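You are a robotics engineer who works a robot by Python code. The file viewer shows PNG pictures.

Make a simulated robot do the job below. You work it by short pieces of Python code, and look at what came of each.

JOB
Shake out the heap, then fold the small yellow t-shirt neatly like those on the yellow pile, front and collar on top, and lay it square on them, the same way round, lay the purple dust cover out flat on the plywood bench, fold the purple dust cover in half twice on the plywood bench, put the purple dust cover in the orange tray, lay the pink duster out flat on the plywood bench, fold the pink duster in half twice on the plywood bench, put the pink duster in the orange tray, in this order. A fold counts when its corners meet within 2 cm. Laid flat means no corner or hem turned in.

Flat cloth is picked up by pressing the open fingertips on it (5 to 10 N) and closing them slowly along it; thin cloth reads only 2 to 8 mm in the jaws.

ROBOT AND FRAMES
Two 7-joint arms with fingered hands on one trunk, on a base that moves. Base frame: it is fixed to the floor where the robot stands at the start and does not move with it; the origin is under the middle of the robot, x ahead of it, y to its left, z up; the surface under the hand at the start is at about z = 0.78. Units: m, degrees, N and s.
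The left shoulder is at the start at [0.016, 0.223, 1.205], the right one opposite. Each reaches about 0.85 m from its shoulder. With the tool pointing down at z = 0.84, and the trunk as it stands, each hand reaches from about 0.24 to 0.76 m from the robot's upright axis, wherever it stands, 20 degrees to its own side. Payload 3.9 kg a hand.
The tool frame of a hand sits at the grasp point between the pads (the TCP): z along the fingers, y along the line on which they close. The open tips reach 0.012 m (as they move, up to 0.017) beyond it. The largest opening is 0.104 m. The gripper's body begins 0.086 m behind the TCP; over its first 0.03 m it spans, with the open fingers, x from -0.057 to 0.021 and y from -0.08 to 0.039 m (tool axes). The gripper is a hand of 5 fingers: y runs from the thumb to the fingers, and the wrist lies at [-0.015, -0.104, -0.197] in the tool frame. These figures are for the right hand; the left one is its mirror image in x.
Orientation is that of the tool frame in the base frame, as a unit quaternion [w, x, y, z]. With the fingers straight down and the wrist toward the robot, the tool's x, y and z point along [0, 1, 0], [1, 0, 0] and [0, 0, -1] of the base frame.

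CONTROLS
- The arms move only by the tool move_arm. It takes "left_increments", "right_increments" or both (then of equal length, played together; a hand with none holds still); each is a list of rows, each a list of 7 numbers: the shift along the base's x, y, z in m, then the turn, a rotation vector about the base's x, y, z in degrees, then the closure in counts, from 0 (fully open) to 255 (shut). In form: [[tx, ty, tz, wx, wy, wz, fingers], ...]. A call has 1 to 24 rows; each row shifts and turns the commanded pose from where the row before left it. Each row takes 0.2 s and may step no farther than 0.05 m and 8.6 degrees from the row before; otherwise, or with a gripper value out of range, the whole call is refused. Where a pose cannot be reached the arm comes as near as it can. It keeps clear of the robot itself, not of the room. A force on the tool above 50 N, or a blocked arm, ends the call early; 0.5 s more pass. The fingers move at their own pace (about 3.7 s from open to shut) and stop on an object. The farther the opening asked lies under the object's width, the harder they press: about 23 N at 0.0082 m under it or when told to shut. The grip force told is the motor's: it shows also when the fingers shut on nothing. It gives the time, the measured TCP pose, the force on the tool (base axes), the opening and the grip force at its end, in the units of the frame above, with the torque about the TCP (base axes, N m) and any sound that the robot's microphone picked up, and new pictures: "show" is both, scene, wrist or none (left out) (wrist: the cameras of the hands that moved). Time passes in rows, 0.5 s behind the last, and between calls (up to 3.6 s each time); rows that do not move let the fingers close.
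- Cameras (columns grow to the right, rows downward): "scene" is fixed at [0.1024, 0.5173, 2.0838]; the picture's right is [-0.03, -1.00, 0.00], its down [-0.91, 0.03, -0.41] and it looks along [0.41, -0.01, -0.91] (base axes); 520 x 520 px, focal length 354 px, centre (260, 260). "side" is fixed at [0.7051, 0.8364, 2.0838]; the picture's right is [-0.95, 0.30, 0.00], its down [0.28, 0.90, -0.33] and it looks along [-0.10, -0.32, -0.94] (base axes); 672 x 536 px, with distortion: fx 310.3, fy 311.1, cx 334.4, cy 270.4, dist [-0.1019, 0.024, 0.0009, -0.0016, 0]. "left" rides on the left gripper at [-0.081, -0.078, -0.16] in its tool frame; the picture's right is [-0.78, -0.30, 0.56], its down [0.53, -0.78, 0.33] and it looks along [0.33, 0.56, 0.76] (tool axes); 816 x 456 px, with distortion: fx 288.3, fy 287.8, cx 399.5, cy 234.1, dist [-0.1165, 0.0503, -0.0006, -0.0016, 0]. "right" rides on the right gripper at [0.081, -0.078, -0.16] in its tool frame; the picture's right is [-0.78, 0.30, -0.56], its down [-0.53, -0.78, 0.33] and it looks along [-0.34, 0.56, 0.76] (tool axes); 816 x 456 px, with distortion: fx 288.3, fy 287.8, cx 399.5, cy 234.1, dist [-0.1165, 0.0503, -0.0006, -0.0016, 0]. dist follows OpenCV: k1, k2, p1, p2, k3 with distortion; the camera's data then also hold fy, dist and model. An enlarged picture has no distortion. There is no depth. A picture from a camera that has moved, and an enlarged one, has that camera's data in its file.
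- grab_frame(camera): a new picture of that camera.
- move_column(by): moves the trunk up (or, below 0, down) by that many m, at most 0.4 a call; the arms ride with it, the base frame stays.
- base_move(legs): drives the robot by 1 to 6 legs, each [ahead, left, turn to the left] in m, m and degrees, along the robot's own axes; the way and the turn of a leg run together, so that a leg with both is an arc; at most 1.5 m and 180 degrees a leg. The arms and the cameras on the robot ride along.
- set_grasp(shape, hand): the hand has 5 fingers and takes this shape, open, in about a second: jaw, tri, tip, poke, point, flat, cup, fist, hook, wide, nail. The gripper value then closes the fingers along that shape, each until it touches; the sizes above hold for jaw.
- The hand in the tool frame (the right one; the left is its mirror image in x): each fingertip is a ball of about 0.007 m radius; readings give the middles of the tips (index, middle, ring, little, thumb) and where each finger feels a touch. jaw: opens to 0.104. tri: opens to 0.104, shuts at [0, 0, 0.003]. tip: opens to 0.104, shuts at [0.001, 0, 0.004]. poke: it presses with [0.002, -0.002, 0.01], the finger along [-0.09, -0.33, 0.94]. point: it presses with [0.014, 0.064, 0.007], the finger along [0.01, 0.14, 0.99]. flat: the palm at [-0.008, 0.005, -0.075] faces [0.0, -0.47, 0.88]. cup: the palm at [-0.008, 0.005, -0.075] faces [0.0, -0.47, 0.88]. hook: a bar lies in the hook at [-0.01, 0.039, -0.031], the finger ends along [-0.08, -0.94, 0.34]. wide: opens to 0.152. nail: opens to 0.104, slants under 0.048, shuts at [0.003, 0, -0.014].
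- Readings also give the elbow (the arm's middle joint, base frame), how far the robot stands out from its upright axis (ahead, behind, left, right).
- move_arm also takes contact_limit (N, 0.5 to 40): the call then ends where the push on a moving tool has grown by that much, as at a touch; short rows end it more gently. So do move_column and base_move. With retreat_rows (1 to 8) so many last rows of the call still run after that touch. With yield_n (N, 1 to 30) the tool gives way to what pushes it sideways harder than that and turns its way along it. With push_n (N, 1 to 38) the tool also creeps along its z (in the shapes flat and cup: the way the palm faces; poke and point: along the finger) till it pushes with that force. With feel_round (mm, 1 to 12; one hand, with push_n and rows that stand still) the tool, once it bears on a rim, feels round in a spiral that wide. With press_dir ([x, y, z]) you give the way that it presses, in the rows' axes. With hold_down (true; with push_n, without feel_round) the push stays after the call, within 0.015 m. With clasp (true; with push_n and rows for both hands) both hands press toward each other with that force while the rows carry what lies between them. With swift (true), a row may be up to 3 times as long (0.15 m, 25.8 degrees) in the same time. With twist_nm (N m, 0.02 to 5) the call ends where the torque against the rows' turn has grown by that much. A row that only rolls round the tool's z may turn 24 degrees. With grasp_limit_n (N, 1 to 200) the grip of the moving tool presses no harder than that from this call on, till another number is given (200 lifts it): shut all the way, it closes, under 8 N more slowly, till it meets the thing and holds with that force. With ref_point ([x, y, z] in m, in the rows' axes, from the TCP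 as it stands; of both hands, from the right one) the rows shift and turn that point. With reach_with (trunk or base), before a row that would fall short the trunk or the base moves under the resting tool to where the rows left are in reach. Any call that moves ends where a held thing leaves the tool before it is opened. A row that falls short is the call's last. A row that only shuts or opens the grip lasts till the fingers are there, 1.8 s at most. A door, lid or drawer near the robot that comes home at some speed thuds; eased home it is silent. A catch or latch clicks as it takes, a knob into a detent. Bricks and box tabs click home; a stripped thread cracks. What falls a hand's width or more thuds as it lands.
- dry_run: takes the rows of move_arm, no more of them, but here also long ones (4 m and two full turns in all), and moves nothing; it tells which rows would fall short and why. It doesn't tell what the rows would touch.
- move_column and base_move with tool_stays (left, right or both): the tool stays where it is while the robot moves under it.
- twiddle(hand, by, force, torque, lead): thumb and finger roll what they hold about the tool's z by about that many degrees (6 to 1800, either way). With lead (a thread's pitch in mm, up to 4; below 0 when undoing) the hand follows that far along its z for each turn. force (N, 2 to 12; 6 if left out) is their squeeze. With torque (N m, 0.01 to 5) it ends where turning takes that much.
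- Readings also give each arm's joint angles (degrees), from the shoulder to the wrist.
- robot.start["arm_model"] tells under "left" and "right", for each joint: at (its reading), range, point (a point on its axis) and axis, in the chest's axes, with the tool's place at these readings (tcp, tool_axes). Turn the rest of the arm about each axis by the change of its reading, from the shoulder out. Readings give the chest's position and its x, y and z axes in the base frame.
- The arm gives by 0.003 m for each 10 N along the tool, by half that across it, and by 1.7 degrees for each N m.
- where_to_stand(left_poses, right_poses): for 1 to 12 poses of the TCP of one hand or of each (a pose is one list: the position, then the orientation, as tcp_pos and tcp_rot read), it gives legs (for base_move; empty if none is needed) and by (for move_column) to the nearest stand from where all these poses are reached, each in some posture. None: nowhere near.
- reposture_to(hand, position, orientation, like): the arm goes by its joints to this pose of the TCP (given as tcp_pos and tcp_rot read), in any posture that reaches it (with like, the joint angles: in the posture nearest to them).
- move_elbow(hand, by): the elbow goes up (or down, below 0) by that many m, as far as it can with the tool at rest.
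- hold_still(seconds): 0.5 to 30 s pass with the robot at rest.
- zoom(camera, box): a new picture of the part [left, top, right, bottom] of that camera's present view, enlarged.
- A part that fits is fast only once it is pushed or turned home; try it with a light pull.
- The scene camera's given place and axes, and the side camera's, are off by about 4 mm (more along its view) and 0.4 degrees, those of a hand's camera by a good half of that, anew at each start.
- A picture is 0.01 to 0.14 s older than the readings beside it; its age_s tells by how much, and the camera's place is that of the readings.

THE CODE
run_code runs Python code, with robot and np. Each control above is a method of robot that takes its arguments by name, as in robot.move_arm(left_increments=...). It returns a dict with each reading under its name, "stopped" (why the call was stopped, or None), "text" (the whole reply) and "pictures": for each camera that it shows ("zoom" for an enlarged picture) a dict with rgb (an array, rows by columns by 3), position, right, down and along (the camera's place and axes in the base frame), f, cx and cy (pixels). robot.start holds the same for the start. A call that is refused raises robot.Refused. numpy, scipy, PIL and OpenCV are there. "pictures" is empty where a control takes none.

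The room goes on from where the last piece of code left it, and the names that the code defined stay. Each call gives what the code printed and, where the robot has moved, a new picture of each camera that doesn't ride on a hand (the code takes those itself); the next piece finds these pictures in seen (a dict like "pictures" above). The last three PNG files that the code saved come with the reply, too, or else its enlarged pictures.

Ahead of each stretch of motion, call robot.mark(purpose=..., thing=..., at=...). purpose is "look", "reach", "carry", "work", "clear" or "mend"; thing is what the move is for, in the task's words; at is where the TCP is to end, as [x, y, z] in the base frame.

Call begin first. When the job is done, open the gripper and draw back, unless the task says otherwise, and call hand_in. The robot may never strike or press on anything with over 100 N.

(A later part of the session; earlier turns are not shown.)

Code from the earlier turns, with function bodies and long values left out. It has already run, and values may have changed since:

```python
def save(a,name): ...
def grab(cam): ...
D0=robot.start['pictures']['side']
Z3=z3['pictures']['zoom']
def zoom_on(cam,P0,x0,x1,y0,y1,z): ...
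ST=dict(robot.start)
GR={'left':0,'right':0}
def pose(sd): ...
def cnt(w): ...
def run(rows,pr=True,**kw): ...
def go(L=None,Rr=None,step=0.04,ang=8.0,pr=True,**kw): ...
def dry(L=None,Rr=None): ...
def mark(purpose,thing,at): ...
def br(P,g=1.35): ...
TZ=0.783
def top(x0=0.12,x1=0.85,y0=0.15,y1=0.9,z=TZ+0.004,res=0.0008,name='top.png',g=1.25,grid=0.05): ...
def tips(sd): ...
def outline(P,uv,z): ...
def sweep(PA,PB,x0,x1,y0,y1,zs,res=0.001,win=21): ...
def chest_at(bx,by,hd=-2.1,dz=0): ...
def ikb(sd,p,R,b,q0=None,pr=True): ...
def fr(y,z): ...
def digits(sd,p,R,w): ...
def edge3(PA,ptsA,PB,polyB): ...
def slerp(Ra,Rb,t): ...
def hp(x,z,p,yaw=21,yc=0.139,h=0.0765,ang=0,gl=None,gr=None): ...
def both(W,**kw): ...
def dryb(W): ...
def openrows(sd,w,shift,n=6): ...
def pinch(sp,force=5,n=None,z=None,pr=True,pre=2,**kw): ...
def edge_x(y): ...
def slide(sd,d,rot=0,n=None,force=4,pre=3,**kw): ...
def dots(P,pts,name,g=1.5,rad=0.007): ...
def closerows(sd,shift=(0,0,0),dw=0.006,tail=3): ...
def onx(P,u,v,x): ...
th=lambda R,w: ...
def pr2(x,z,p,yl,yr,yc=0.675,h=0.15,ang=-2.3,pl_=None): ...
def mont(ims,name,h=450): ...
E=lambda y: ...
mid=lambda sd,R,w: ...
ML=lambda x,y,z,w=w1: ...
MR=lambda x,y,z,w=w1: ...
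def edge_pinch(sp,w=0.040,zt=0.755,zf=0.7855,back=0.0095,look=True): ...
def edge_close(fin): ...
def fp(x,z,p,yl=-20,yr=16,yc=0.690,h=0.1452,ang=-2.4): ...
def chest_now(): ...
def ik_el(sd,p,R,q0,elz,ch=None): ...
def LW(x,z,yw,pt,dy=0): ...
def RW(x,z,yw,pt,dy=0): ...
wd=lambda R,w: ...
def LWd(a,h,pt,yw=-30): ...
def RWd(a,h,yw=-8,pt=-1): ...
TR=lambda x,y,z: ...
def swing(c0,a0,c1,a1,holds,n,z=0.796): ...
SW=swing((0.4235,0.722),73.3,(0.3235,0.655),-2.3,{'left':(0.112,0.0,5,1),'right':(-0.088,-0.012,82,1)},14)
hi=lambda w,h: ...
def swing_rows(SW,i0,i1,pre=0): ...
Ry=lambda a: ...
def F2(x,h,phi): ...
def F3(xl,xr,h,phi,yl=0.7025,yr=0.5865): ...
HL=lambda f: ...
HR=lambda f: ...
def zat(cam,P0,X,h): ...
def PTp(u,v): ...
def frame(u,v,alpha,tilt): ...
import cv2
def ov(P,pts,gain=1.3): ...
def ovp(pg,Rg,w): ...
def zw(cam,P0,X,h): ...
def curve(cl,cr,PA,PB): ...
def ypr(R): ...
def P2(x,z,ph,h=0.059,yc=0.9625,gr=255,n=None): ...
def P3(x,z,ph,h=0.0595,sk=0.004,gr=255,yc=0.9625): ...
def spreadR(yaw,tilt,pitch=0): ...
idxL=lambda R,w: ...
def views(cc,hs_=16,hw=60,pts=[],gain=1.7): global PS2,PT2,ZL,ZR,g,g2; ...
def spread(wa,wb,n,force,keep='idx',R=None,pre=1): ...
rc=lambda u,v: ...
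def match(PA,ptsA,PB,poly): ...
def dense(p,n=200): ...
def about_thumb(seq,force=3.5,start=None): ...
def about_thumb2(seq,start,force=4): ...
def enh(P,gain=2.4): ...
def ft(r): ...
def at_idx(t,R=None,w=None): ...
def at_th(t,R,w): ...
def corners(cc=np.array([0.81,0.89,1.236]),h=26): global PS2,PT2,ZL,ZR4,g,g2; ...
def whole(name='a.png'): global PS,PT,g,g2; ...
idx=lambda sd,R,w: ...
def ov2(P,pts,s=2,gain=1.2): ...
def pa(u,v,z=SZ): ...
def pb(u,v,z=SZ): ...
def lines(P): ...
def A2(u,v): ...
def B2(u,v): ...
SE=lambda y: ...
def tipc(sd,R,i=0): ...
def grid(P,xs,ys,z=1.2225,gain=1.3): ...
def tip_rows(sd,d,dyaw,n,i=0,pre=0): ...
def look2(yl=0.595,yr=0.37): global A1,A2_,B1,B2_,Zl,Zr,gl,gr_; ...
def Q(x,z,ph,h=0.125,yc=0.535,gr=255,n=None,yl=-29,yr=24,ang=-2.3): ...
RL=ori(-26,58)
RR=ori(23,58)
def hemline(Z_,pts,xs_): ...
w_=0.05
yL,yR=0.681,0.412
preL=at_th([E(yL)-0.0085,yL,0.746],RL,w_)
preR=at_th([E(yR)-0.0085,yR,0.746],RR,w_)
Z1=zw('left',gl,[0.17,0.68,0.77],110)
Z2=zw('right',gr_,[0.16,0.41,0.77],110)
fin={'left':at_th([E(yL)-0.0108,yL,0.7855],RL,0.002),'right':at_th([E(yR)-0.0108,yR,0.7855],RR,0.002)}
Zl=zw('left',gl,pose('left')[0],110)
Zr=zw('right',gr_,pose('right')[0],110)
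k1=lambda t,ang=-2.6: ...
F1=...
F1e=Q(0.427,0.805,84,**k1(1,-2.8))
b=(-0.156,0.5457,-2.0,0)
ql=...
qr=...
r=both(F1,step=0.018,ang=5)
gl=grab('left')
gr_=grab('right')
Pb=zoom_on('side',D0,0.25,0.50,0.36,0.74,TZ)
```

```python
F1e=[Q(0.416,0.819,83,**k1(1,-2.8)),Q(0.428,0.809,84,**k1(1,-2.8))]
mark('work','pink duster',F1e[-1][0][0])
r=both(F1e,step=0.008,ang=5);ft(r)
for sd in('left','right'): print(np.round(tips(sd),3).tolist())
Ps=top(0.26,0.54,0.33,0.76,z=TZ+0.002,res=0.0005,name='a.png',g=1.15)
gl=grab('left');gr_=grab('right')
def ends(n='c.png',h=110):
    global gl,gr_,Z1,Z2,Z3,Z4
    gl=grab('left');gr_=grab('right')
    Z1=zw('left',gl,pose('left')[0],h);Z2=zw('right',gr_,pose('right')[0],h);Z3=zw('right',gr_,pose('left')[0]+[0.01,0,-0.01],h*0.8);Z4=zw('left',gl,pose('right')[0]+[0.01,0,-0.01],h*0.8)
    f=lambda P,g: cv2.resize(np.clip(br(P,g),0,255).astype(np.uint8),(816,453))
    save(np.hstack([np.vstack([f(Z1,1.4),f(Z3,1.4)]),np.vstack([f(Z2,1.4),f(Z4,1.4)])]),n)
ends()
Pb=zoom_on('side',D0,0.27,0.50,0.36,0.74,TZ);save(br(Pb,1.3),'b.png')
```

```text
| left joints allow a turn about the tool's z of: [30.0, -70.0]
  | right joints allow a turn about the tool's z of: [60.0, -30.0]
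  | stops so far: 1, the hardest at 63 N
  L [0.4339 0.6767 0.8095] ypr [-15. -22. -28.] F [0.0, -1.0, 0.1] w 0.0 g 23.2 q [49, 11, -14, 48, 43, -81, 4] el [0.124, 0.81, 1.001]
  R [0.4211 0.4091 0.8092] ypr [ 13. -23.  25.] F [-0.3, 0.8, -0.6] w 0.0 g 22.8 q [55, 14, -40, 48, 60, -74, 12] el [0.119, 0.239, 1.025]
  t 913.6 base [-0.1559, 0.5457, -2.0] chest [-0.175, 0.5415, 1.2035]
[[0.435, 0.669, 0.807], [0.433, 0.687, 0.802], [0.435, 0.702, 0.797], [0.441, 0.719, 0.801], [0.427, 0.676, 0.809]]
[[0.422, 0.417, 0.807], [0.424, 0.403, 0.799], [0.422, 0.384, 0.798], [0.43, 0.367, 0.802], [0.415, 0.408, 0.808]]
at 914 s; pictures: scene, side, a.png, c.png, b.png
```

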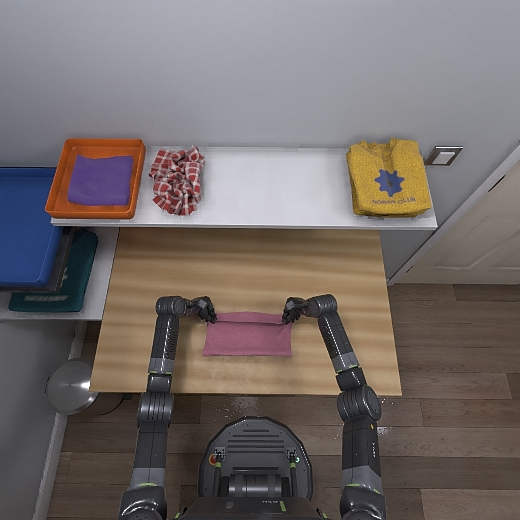

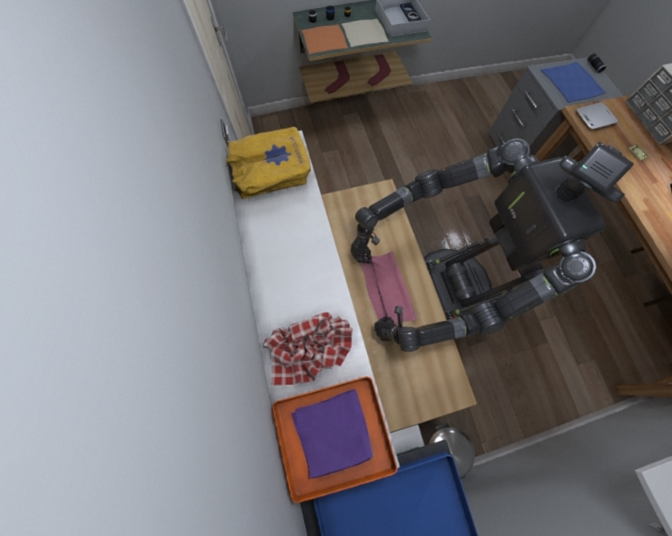

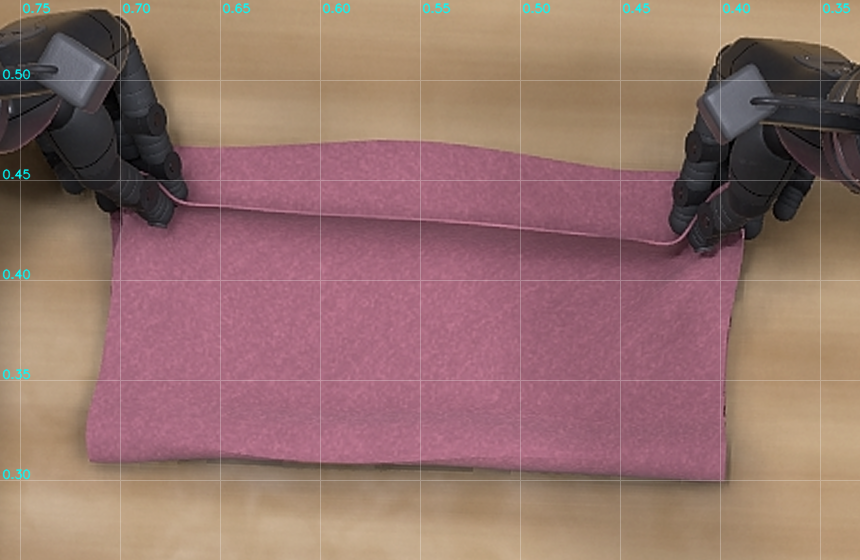

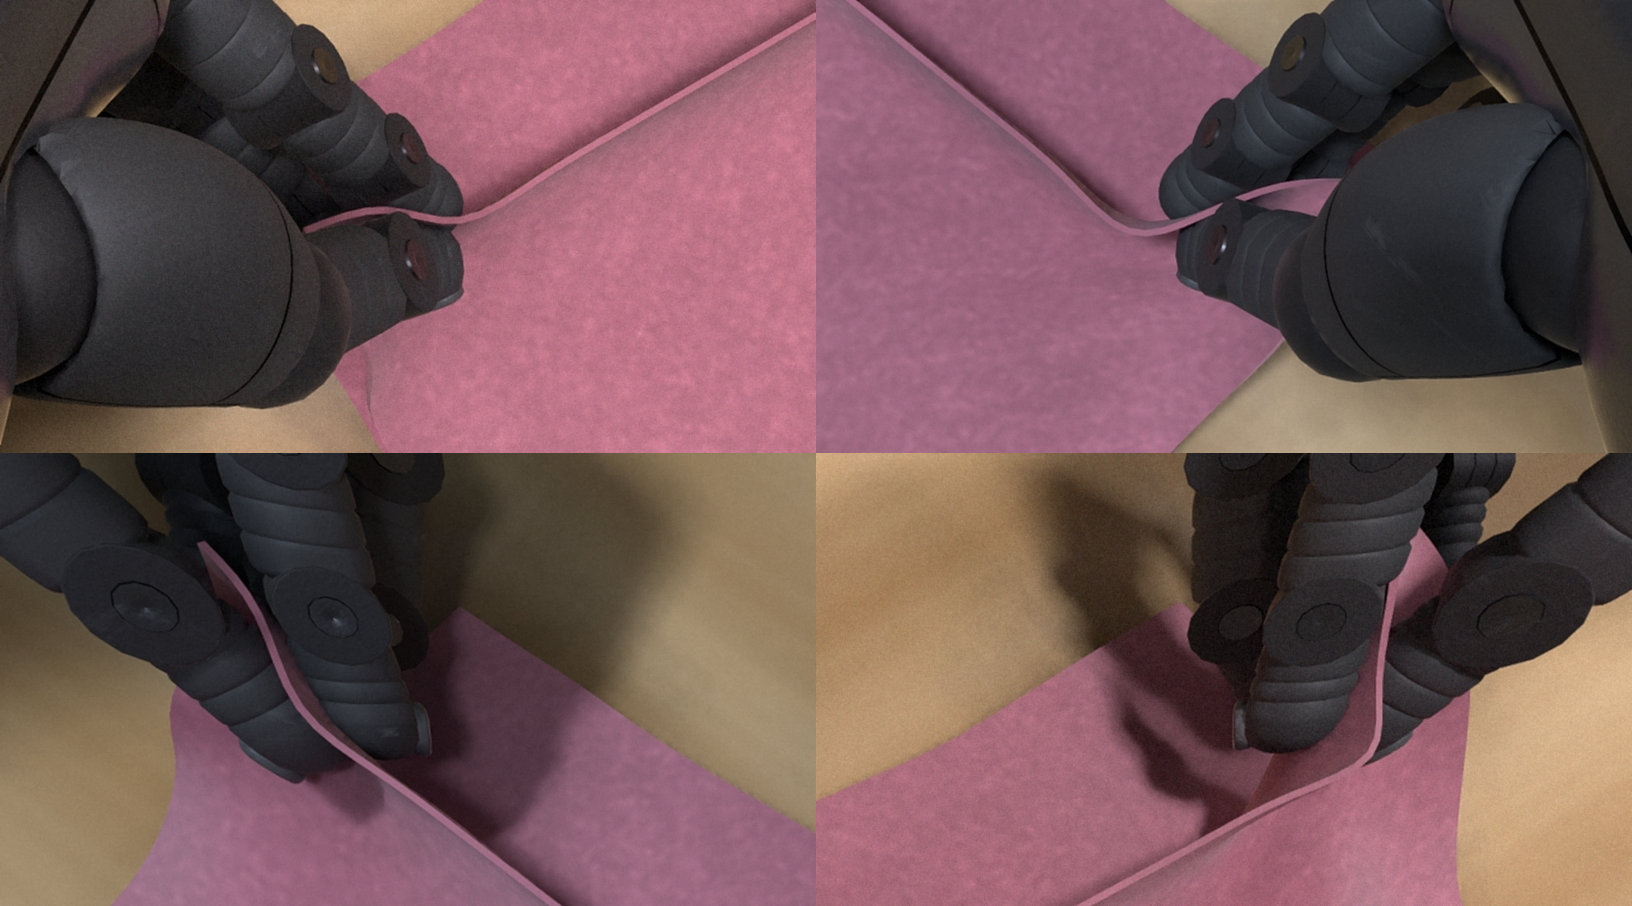

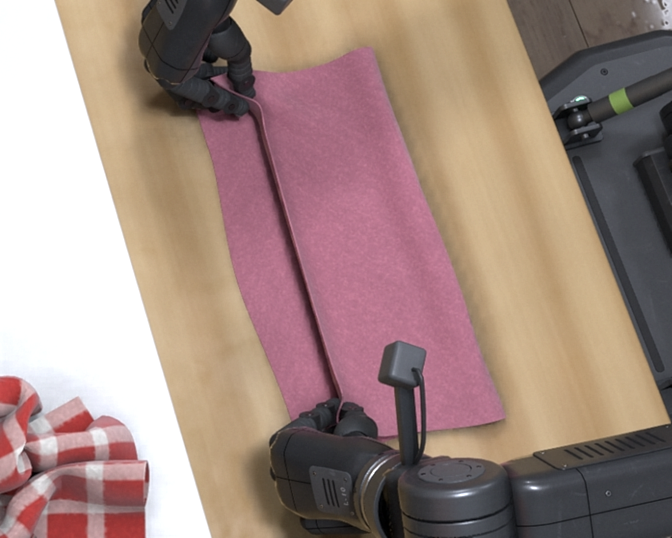

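```python
rows={}
for sd,s in(('left',-1),('right',1)):
    p,R=pose(sd);sh=th(R,0.0)-th(R,0.032)+[0,0.0,0.008];sh[1]=s*0.001
    rows[sd+'_increments']=openrows(sd,0.032,[float(x) for x in sh])
mark('clear','pink duster',pose('left')[0]+[0.014,0,0.002])
r=run(rows);ft(r)
for sd in('left','right'): print(np.round(tips(sd),3).tolist())
Ps=top(0.26,0.54,0.33,0.76,z=TZ+0.002,res=0.0005,name='a.png',g=1.15)
ends()
```

```text
| left joints allow a turn about the tool's z of: [20.0, -60.0]
  | right joints allow a turn about the tool's z of: [50.0, -20.0]
  | stops so far: 1, the hardest at 63 N
  L [0.4489 0.6762 0.811 ] ypr [-15. -22. -28.] F [0.0, -0.2, -0.1] w 0.0326 g 0.2 q [53, 9, -14, 41, 43, -79, 1] el [0.139, 0.803, 1.02]
  R [0.4355 0.4107 0.8108] ypr [ 13. -23.  25.] F [-0.6, -0.1, -0.4] w 0.0326 g 0.0 q [58, 12, -40, 41, 60, -72, 9] el [0.131, 0.253, 1.039]
  t 915.7 base [-0.156, 0.5457, -2.0] chest [-0.1747, 0.5416, 1.2035]
[[0.468, 0.665, 0.801], [0.468, 0.679, 0.795], [0.472, 0.696, 0.789], [0.48, 0.712, 0.792], [0.426, 0.681, 0.817]]
[[0.454, 0.421, 0.801], [0.455, 0.406, 0.794], [0.458, 0.39, 0.79], [0.465, 0.373, 0.794], [0.414, 0.407, 0.818]]
at 916 s; pictures: scene, side, a.png, c.png
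```

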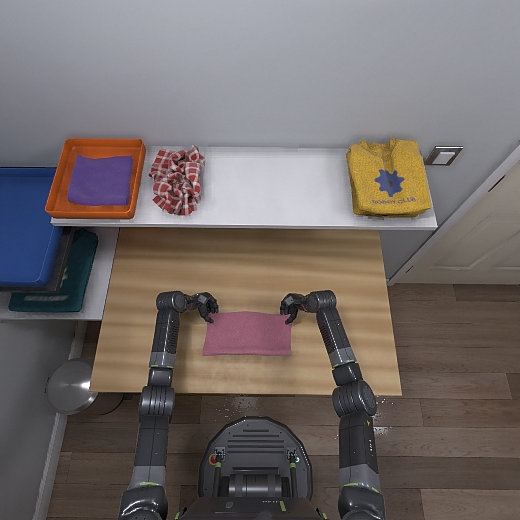

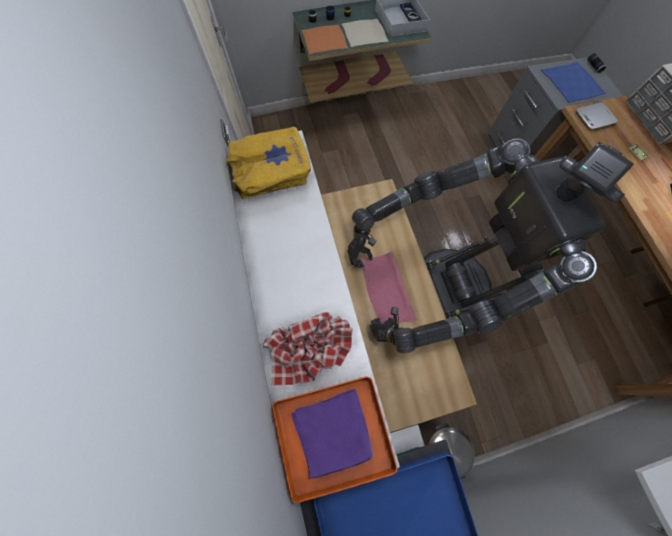

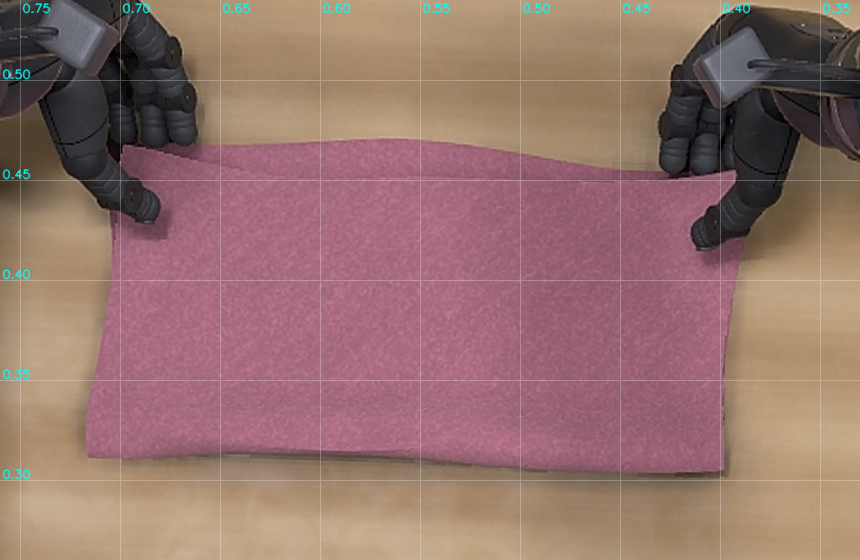

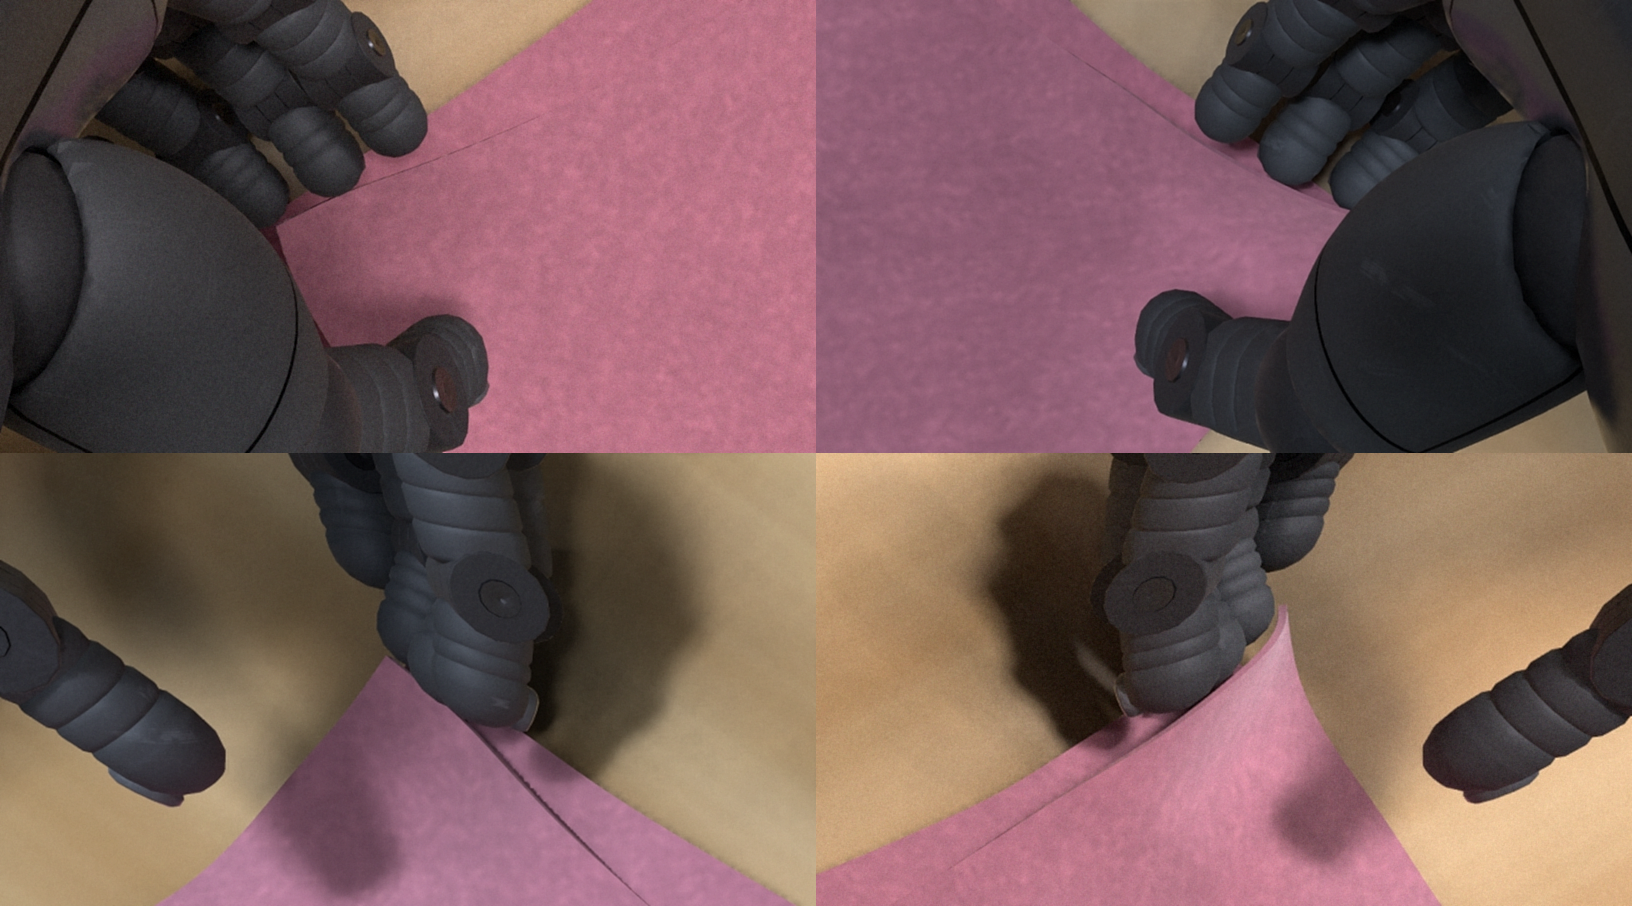

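```python
gL,gR=GR['left'],GR['right']
mark('clear','pink duster',pose('left')[0]+[0.008,0,0.05])
st=[[0.005,0,0.003],[0.004,0,0.008],[0.001,0,0.018],[-0.002,0,0.022]]
r=run({'left_increments':[s+[0,0,0,gL] for s in st],'right_increments':[s+[0,0,0,gR] for s in st]})
Ps=top(0.26,0.54,0.33,0.76,z=TZ+0.002,res=0.0005,name='a.png',g=1.15)
gl=grab('left');gr_=grab('right')
Z1=zw('left',gl,[0.45,0.69,0.786],80);Z2=zw('right',gr_,[0.44,0.40,0.786],80);Z3=zw('right',gr_,[0.45,0.69,0.786],60);Z4=zw('left',gl,[0.44,0.40,0.786],60)
def quad(Zs,n='c.png',g=1.4):
    f=lambda P: cv2.resize(np.clip(br(P,g),0,255).astype(np.uint8),(816,453))
    save(np.hstack([np.vstack([f(Zs[0]),f(Zs[2])]),np.vstack([f(Zs[1]),f(Zs[3])])]),n)
quad([Z1,Z2,Z3,Z4])
```

```text
| left joints allow a turn about the tool's z of: [30.0, -60.0]
  | right joints allow a turn about the tool's z of: [60.0, -30.0]
  | stops so far: 1, the hardest at 63 N
  L [0.4565 0.6767 0.8615] ypr [-15. -22. -28.] F [-0.1, -0.2, 0.1] w 0.0326 g 0.1 q [56, 10, -14, 45, 42, -85, 5] el [0.147, 0.806, 1.033]
  R [0.4436 0.4109 0.8624] ypr [ 13. -23.  25.] F [-0.3, -0.2, -0.1] w 0.0326 g 0.1 q [61, 13, -39, 45, 60, -78, 13] el [0.139, 0.247, 1.056]
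  t 916.9 base [-0.156, 0.5457, -2.0] chest [-0.1747, 0.5416, 1.2035]
at 917 s; pictures: scene, side, a.png, c.png
```

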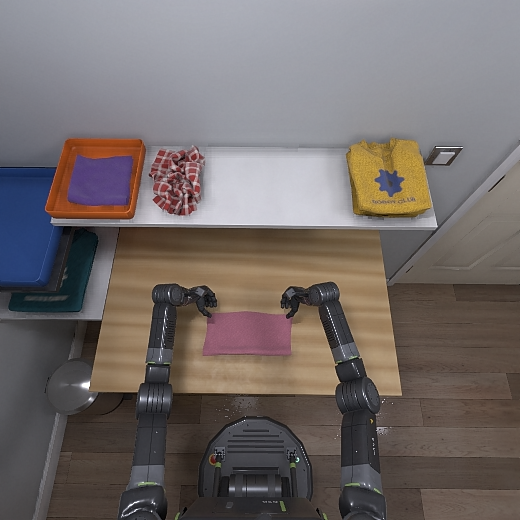

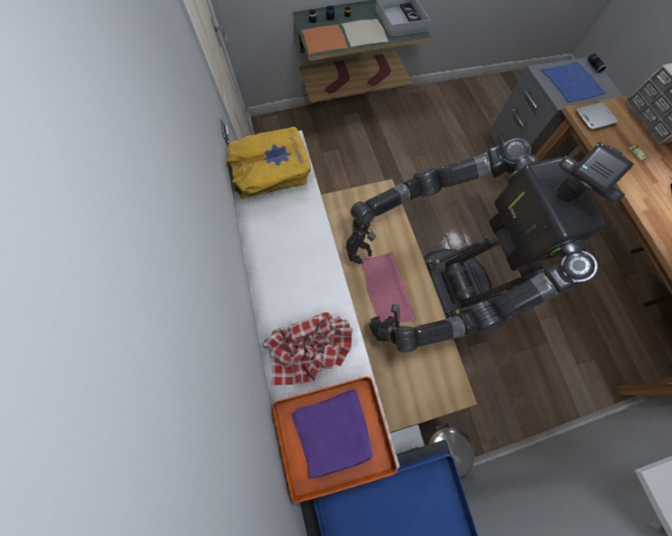

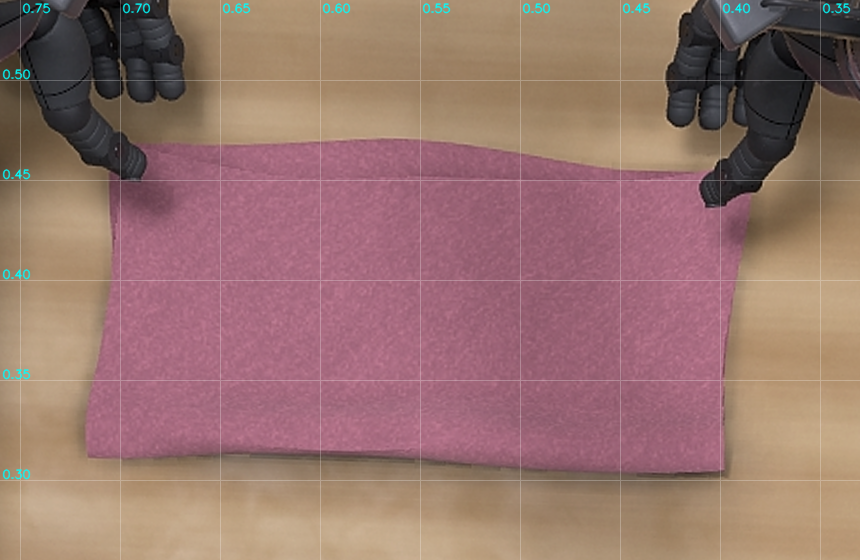

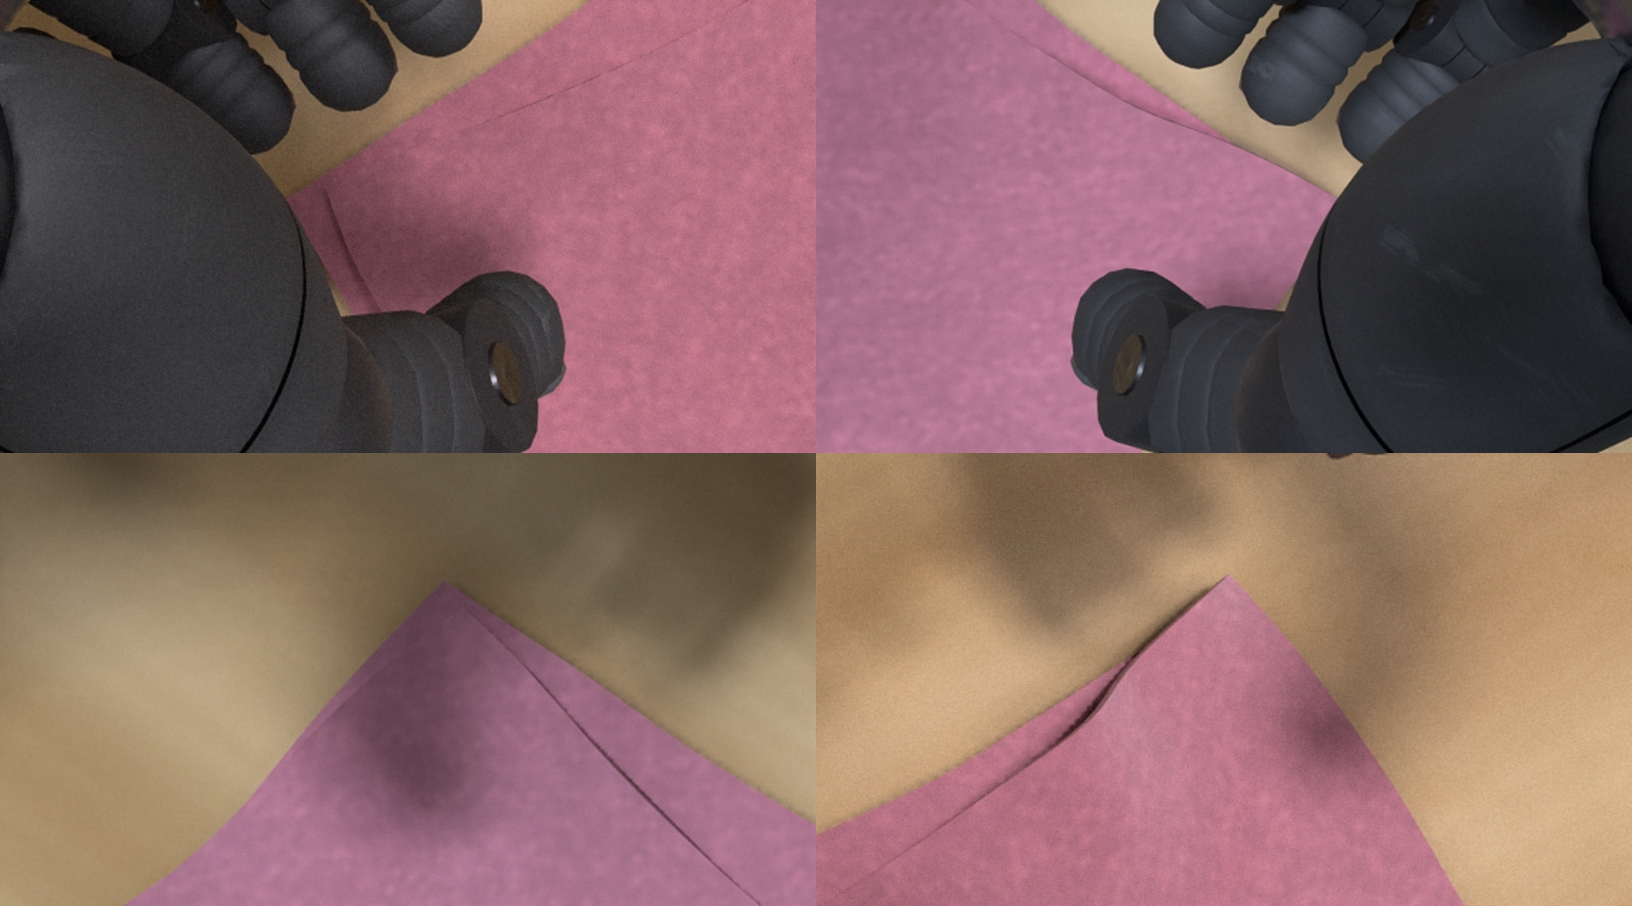

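```python
for k in ['holds','H','HOLD','hold']:
    if k in globals(): print(k,globals()[k] if not callable(globals()[k]) else '')
for sd,W_ in SW.items():
    print(sd,len(W_))
    for w in W_[::max(1,len(W_)//4)]+[W_[-1]]: print('  ',w[0].round(3),ypr(w[1]))
print(GR)
```

```text
left 15
   [0.456 0.829 0.796] [5. 1. 0.]
   [0.463 0.802 0.796] [-11.   1.  -0.]
   [0.465 0.767 0.796] [-27.   1.   0.]
   [0.461 0.726 0.796] [-44.   1.  -0.]
   [0.449 0.681 0.796] [-60.   1.   0.]
   [0.435 0.651 0.796] [-71.   1.   0.]
right 15
   [0.387 0.641 0.796] [82.  1.  0.]
   [0.344 0.64  0.796] [66.  1. -0.]
   [0.306 0.645 0.796] [50.  1.  0.]
   [0.274 0.653 0.796] [33.  1.  0.]
   [0.249 0.663 0.796] [17.  1.  0.]
   [0.236 0.671 0.796] [6. 1. 0.]
{'left': 177, 'right': 177}
at 917 s; pictures: none, as the robot has not moved
```

```python
c0=[0.381,0.546];a0=88.0;c1=[E(0.555)-0.019+0.158,0.555];a1=-2.3
holds={'left':(0.105,0.0,10,1),'right':(-0.085,0.008,86,1)}
SW=swing(c0,a0,c1,a1,holds,16)
b=(-0.156,0.5457,-2.0,0)
for sd in SW:
    q=np.array(ST[sd+'_joint angles'])
    for w in SW[sd][::4]: q=ikb(sd,w[0],w[1],b,q0=q)
digits('left',SW['left'][0][0],SW['left'][0][1],0.07);digits('right',SW['right'][0][0],SW['right'][0][1],0.06);digits('right',SW['right'][-1][0],SW['right'][-1][1],0.06);digits('left',SW['left'][-1][0],SW['left'][-1][1],0.07)
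up=np.array([0,0,0.03])
dry([(SW['left'][0][0]+up,SW['left'][0][1],None)]+SW['left'][::4],[(SW['right'][0][0]+up,SW['right'][0][1],None)]+SW['right'][::4])
```

```text
l [0.385 0.651 0.796] [29, 13, -35, 91, -1, -79, 46] err 0.0 0.0 el [0.04 0.82 0.93] wr [0.28 0.65 0.99]
l [0.408 0.644 0.796] [36, 21, -41, 86, 20, -66, 28] err 0.0 0.0 el [0.06 0.86 0.96] wr [0.31 0.68 0.99]
l [0.424 0.622 0.796] [44, 23, -48, 76, 43, -56, 2] err 0.0 0.0 el [0.09 0.87 0.99] wr [0.34 0.7  0.99]
l [0.429 0.589 0.796] [51, 19, -52, 63, 65, -55, -30] err 0.0 0.0 el [0.12 0.84 1.01] wr [0.38 0.69 0.99]
l [0.418 0.551 0.796] [56, 10, -52, 48, 78, -64, -59] err 0.0 0.0 el [0.15 0.8  1.03] wr [0.41 0.66 0.99]
r [0.386 0.461 0.796] [52, 14, -47, 55, 77, -72, -68] err 0.0 0.0 el [0.11 0.24 1.01] wr [0.39 0.35 0.99]
r [0.336 0.468 0.796] [42, 25, -51, 84, 62, -61, -28] err 0.0 0.0 el [0.06 0.18 0.98] wr [0.3  0.36 0.99]
r [0.29  0.487 0.796] [33, 27, -53, 102, 34, -63, 12] err 0.0 0.0 el [0.02 0.18 0.95] wr [0.22 0.4  0.99]
r [0.253 0.516 0.796] [26, 19, -56, 110, 8, -77, 40] err 0.0 0.0 el [-0.    0.22  0.92] wr [0.16 0.47 0.99]
r [0.228 0.55  0.796] [20, 6, -57, 107, -14, -93, 57] err 0.0 0.0 el [-0.03  0.3   0.9 ] wr [0.12 0.54 0.99]
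   idx [0.427 0.652 0.793]   mid [0.424 0.669 0.793]   ring [0.421 0.686 0.797]   lit [0.418 0.701 0.811]   th [0.343 0.644 0.792]   ringPIP [0.431 0.691 0.837]   litPIP [0.425 0.705 0.847]   thIP [0.33  0.641 0.817]   thB [0.324 0.64  0.845]   wrist [0.276 0.647 0.991]   cam [0.319 0.557 0.955]
   idx [0.383 0.498 0.793]   mid [0.4   0.497 0.793]   ring [0.417 0.496 0.797]   lit [0.431 0.494 0.811]   th [0.383 0.424 0.792]   ringPIP [0.42  0.508 0.837]   litPIP [0.435 0.504 0.847]   thIP [0.382 0.408 0.817]   thB [0.382 0.399 0.845]   wrist [0.393 0.353 0.991]   cam [0.3   0.386 0.955]
   idx [0.265 0.554 0.793]   mid [0.264 0.537 0.793]   ring [0.263 0.52  0.797]   lit [0.261 0.505 0.811]   th [0.191 0.553 0.792]   ringPIP [0.275 0.516 0.837]   litPIP [0.271 0.501 0.847]   thIP [0.175 0.554 0.817]   thB [0.166 0.555 0.845]   wrist [0.12  0.544 0.991]   cam [0.153 0.637 0.955]
   idx [0.419 0.508 0.793]   mid [0.436 0.511 0.793]   ring [0.453 0.514 0.797]   lit [0.467 0.517 0.811]   th [0.411 0.592 0.792]   ringPIP [0.457 0.504 0.837]   litPIP [0.472 0.51  0.847]   thIP [0.409 0.606 0.817]   thB [0.408 0.612 0.845]   wrist [0.415 0.659 0.991]   cam [0.325 0.617 0.955]
every row is in reach
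at 917 s; pictures: scene, side
```

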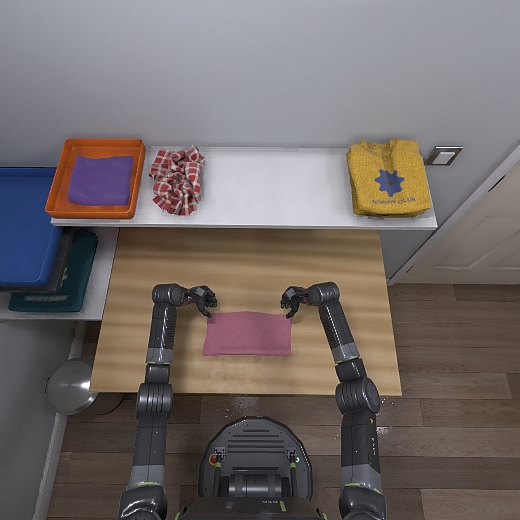

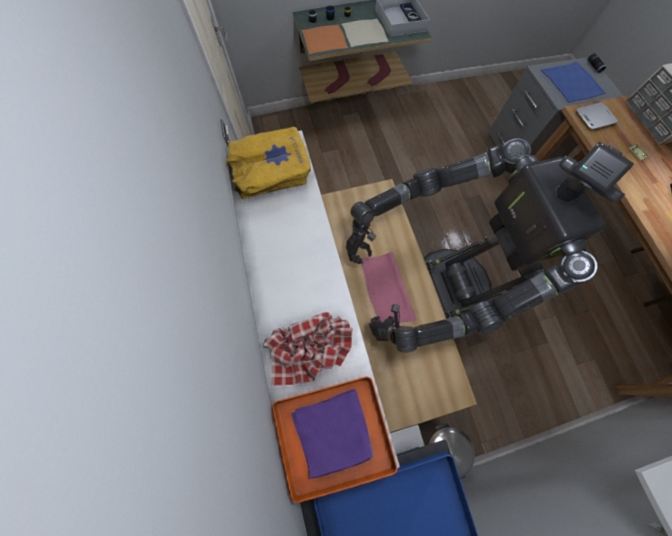

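```python
holds={'left':(0.103,-0.002,10,1),'right':(-0.085,-0.005,86,1)}
SW=swing(c0,a0,c1,a1,holds,16)
l0,r0=SW['left'][0],SW['right'][0]
mark('reach','pink duster',l0[0])
r=go([(l0[0]+[0,0,0.022],l0[1],cnt(0.068),11),(l0[0]+[0,0,0.002],l0[1],cnt(0.068),3)],[(r0[0]+[0,0,0.022],r0[1],cnt(0.06),11),(r0[0]+[0,0,0.002],r0[1],cnt(0.06),3)]);ft(r)
for sd in('left','right'): print(np.round(tips(sd),3).tolist())
Ps=top(0.26,0.54,0.33,0.76,z=TZ+0.002,res=0.0005,name='a.png',g=1.15)
```

```text
| left joints allow a turn about the tool's z of: [140.0, -110.0]
  | right joints allow a turn about the tool's z of: [160.0, -40.0]
  | stops so far: 1, the hardest at 63 N
  L [0.3826 0.6483 0.7979] ypr [10.  1. -0.] F [-0.2, 0.0, 0.4] w 0.0662 g 0.0 q [29, 13, -36, 91, -1, -80, 48] el [0.036, 0.822, 0.927]
  R [0.3726 0.4613 0.7975] ypr [86.  1.  0.] F [-0.2, -0.1, -0.2] w 0.0576 g 0.1 q [49, 15, -44, 60, 74, -74, -65] el [0.099, 0.237, 1.0]
  t 920.1 base [-0.1559, 0.5457, -2.0] chest [-0.1759, 0.5415, 1.2041]
[[0.424, 0.65, 0.795], [0.422, 0.666, 0.794], [0.419, 0.683, 0.799], [0.415, 0.697, 0.811], [0.342, 0.64, 0.794]]
[[0.37, 0.499, 0.794], [0.386, 0.498, 0.794], [0.403, 0.496, 0.798], [0.417, 0.498, 0.81], [0.37, 0.424, 0.794]]
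at 920 s; pictures: scene, side, a.png
```

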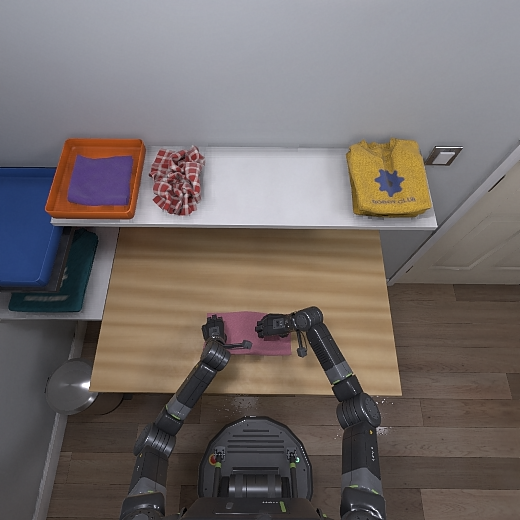

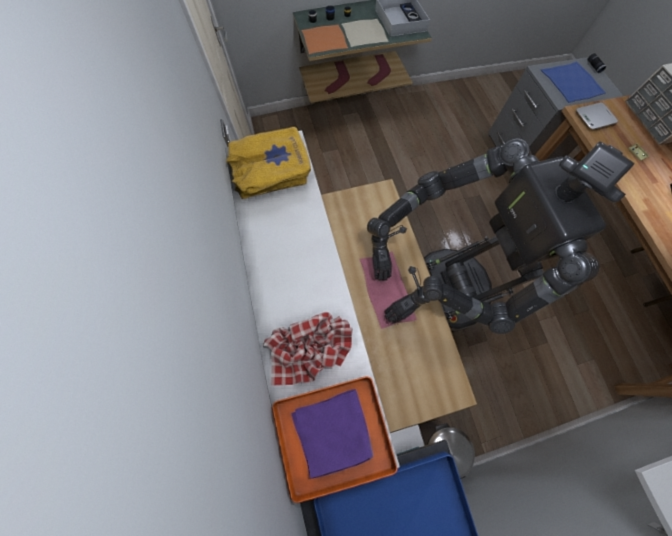

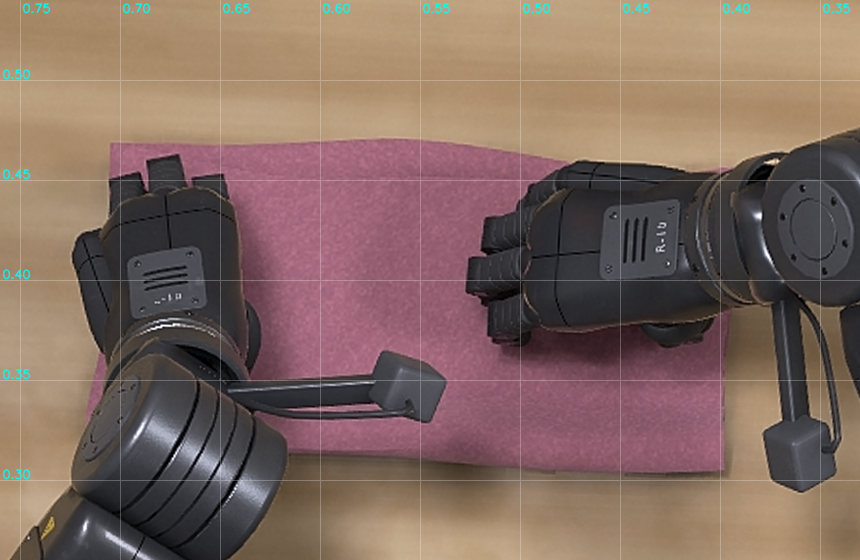

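```python
mark('work','pink duster',SW['left'][-1][0])
r=run({sd+'_increments':[[0,0,-0.003,0,0,0,GR[sd]]] for sd in SW},pr=False)
r=run(swing_rows(SW,0,11,pre=3),push_n=3.5,press_dir=[0,0,-1]);ft(r)
Ps=top(0.12,0.54,0.34,0.78,z=TZ+0.002,res=0.0006,name='a.png',g=1.15)
Pb=zoom_on('side',D0,0.15,0.50,0.38,0.74,TZ);save(br(Pb,1.3),'b.png')
gl=grab('left');gr_=grab('right');mont([br(gl,1.3),br(gr_,1.3)],'c.png',h=456)
```

```text
| left joints allow a turn about the tool's z of: [50.0, -130.0]
  | right joints allow a turn about the tool's z of: [50.0, -210.0]
  | stops so far: 1, the hardest at 63 N
  L [0.4264 0.5988 0.7942] ypr [-52.   1.  -0.] F [-0.4, 0.0, 3.1] w 0.0533 g 0.3 q [46, 17, -43, 66, 54, -59, -25] el [0.105, 0.837, 0.988]
  R [0.256  0.5198 0.7936] ypr [24.  1. -0.] F [0.8, -0.6, 4.4] w 0.0607 g 0.1 q [19, 13, -44, 108, 8, -76, 23] el [-0.037, 0.254, 0.901]
  t 924.2 base [-0.1559, 0.5457, -2.0] chest [-0.1772, 0.5421, 1.2041]
at 924 s; pictures: scene, side, a.png, b.png, c.png
```

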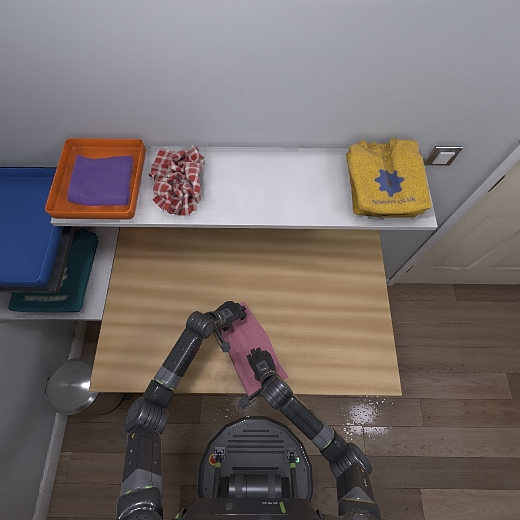

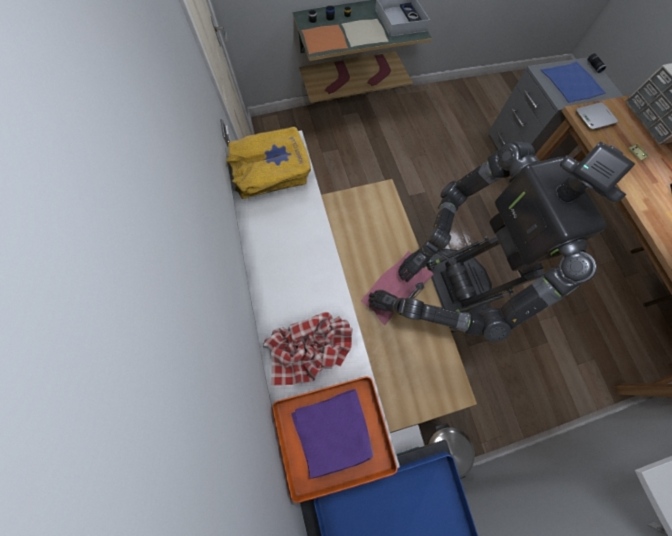

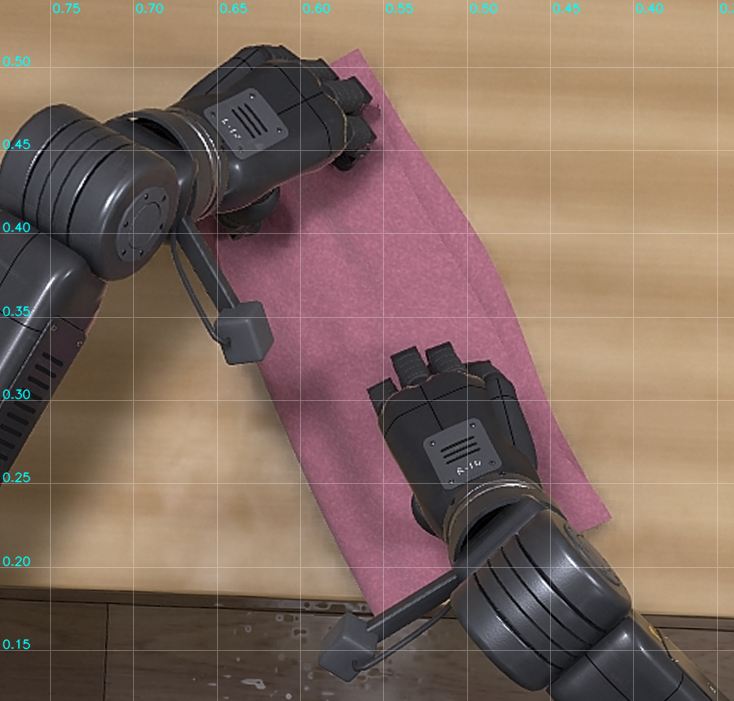

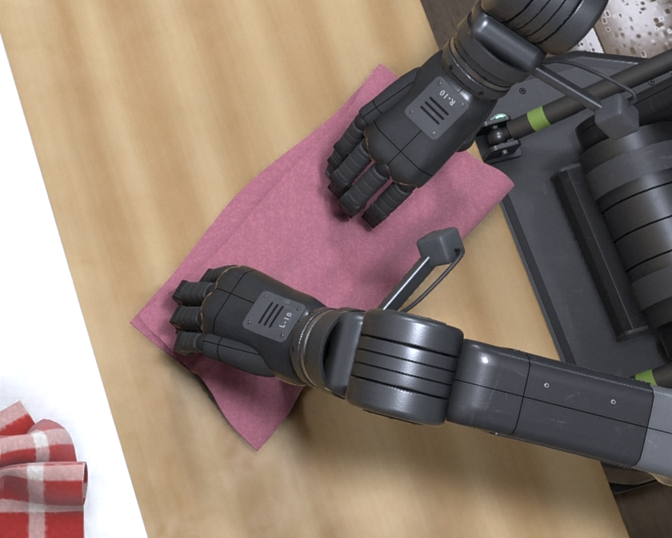

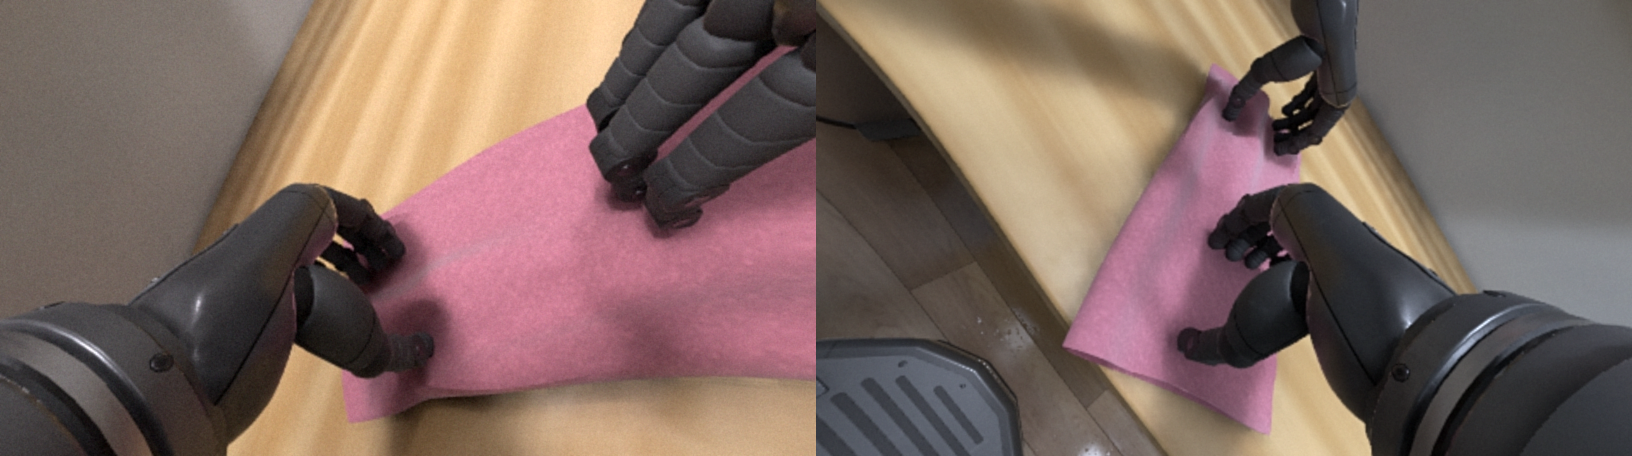

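```python
mark('work','pink duster',SW['left'][-1][0])
r=run(swing_rows(SW,11,16,pre=1),push_n=3.2,press_dir=[0,0,-1]);ft(r)
for sd in('left','right'): print(np.round(tips(sd),3).tolist())
Ps=top(0.10,0.54,0.36,0.76,z=TZ+0.002,res=0.0006,name='a.png',g=1.15)
Pb=zoom_on('side',D0,0.13,0.50,0.40,0.70,TZ);save(br(Pb,1.3),'b.png')
gl=grab('left');gr_=grab('right');mont([br(gl,1.3),br(gr_,1.3)],'c.png',h=456)
```

```text
| left joints allow a turn about the tool's z of: [20.0, -120.0]
  | right joints allow a turn about the tool's z of: [10.0, -210.0]
  | stops so far: 1, the hardest at 63 N
  L [0.4158 0.553  0.7942] ypr [-80.   1.  -0.] F [-0.3, 0.4, 1.7] w 0.0526 g 0.7 q [53, 8, -45, 48, 70, -67, -60] el [0.137, 0.787, 1.015]
  R [0.2292 0.5642 0.7931] ypr [-4.  1. -0.] F [1.6, -1.0, 4.7] w 0.0612 g 0.0 q [12, -3, -48, 105, -23, -89, 47] el [-0.07, 0.346, 0.886]
  t 925.9 base [-0.1559, 0.5457, -2.0] chest [-0.1768, 0.5421, 1.2041]
[[0.415, 0.522, 0.791], [0.432, 0.523, 0.79], [0.448, 0.531, 0.794], [0.463, 0.532, 0.806], [0.409, 0.59, 0.791]]
[[0.267, 0.567, 0.79], [0.266, 0.551, 0.789], [0.264, 0.534, 0.794], [0.266, 0.52, 0.806], [0.189, 0.566, 0.79]]
at 926 s; pictures: scene, side, a.png, b.png, c.png
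```

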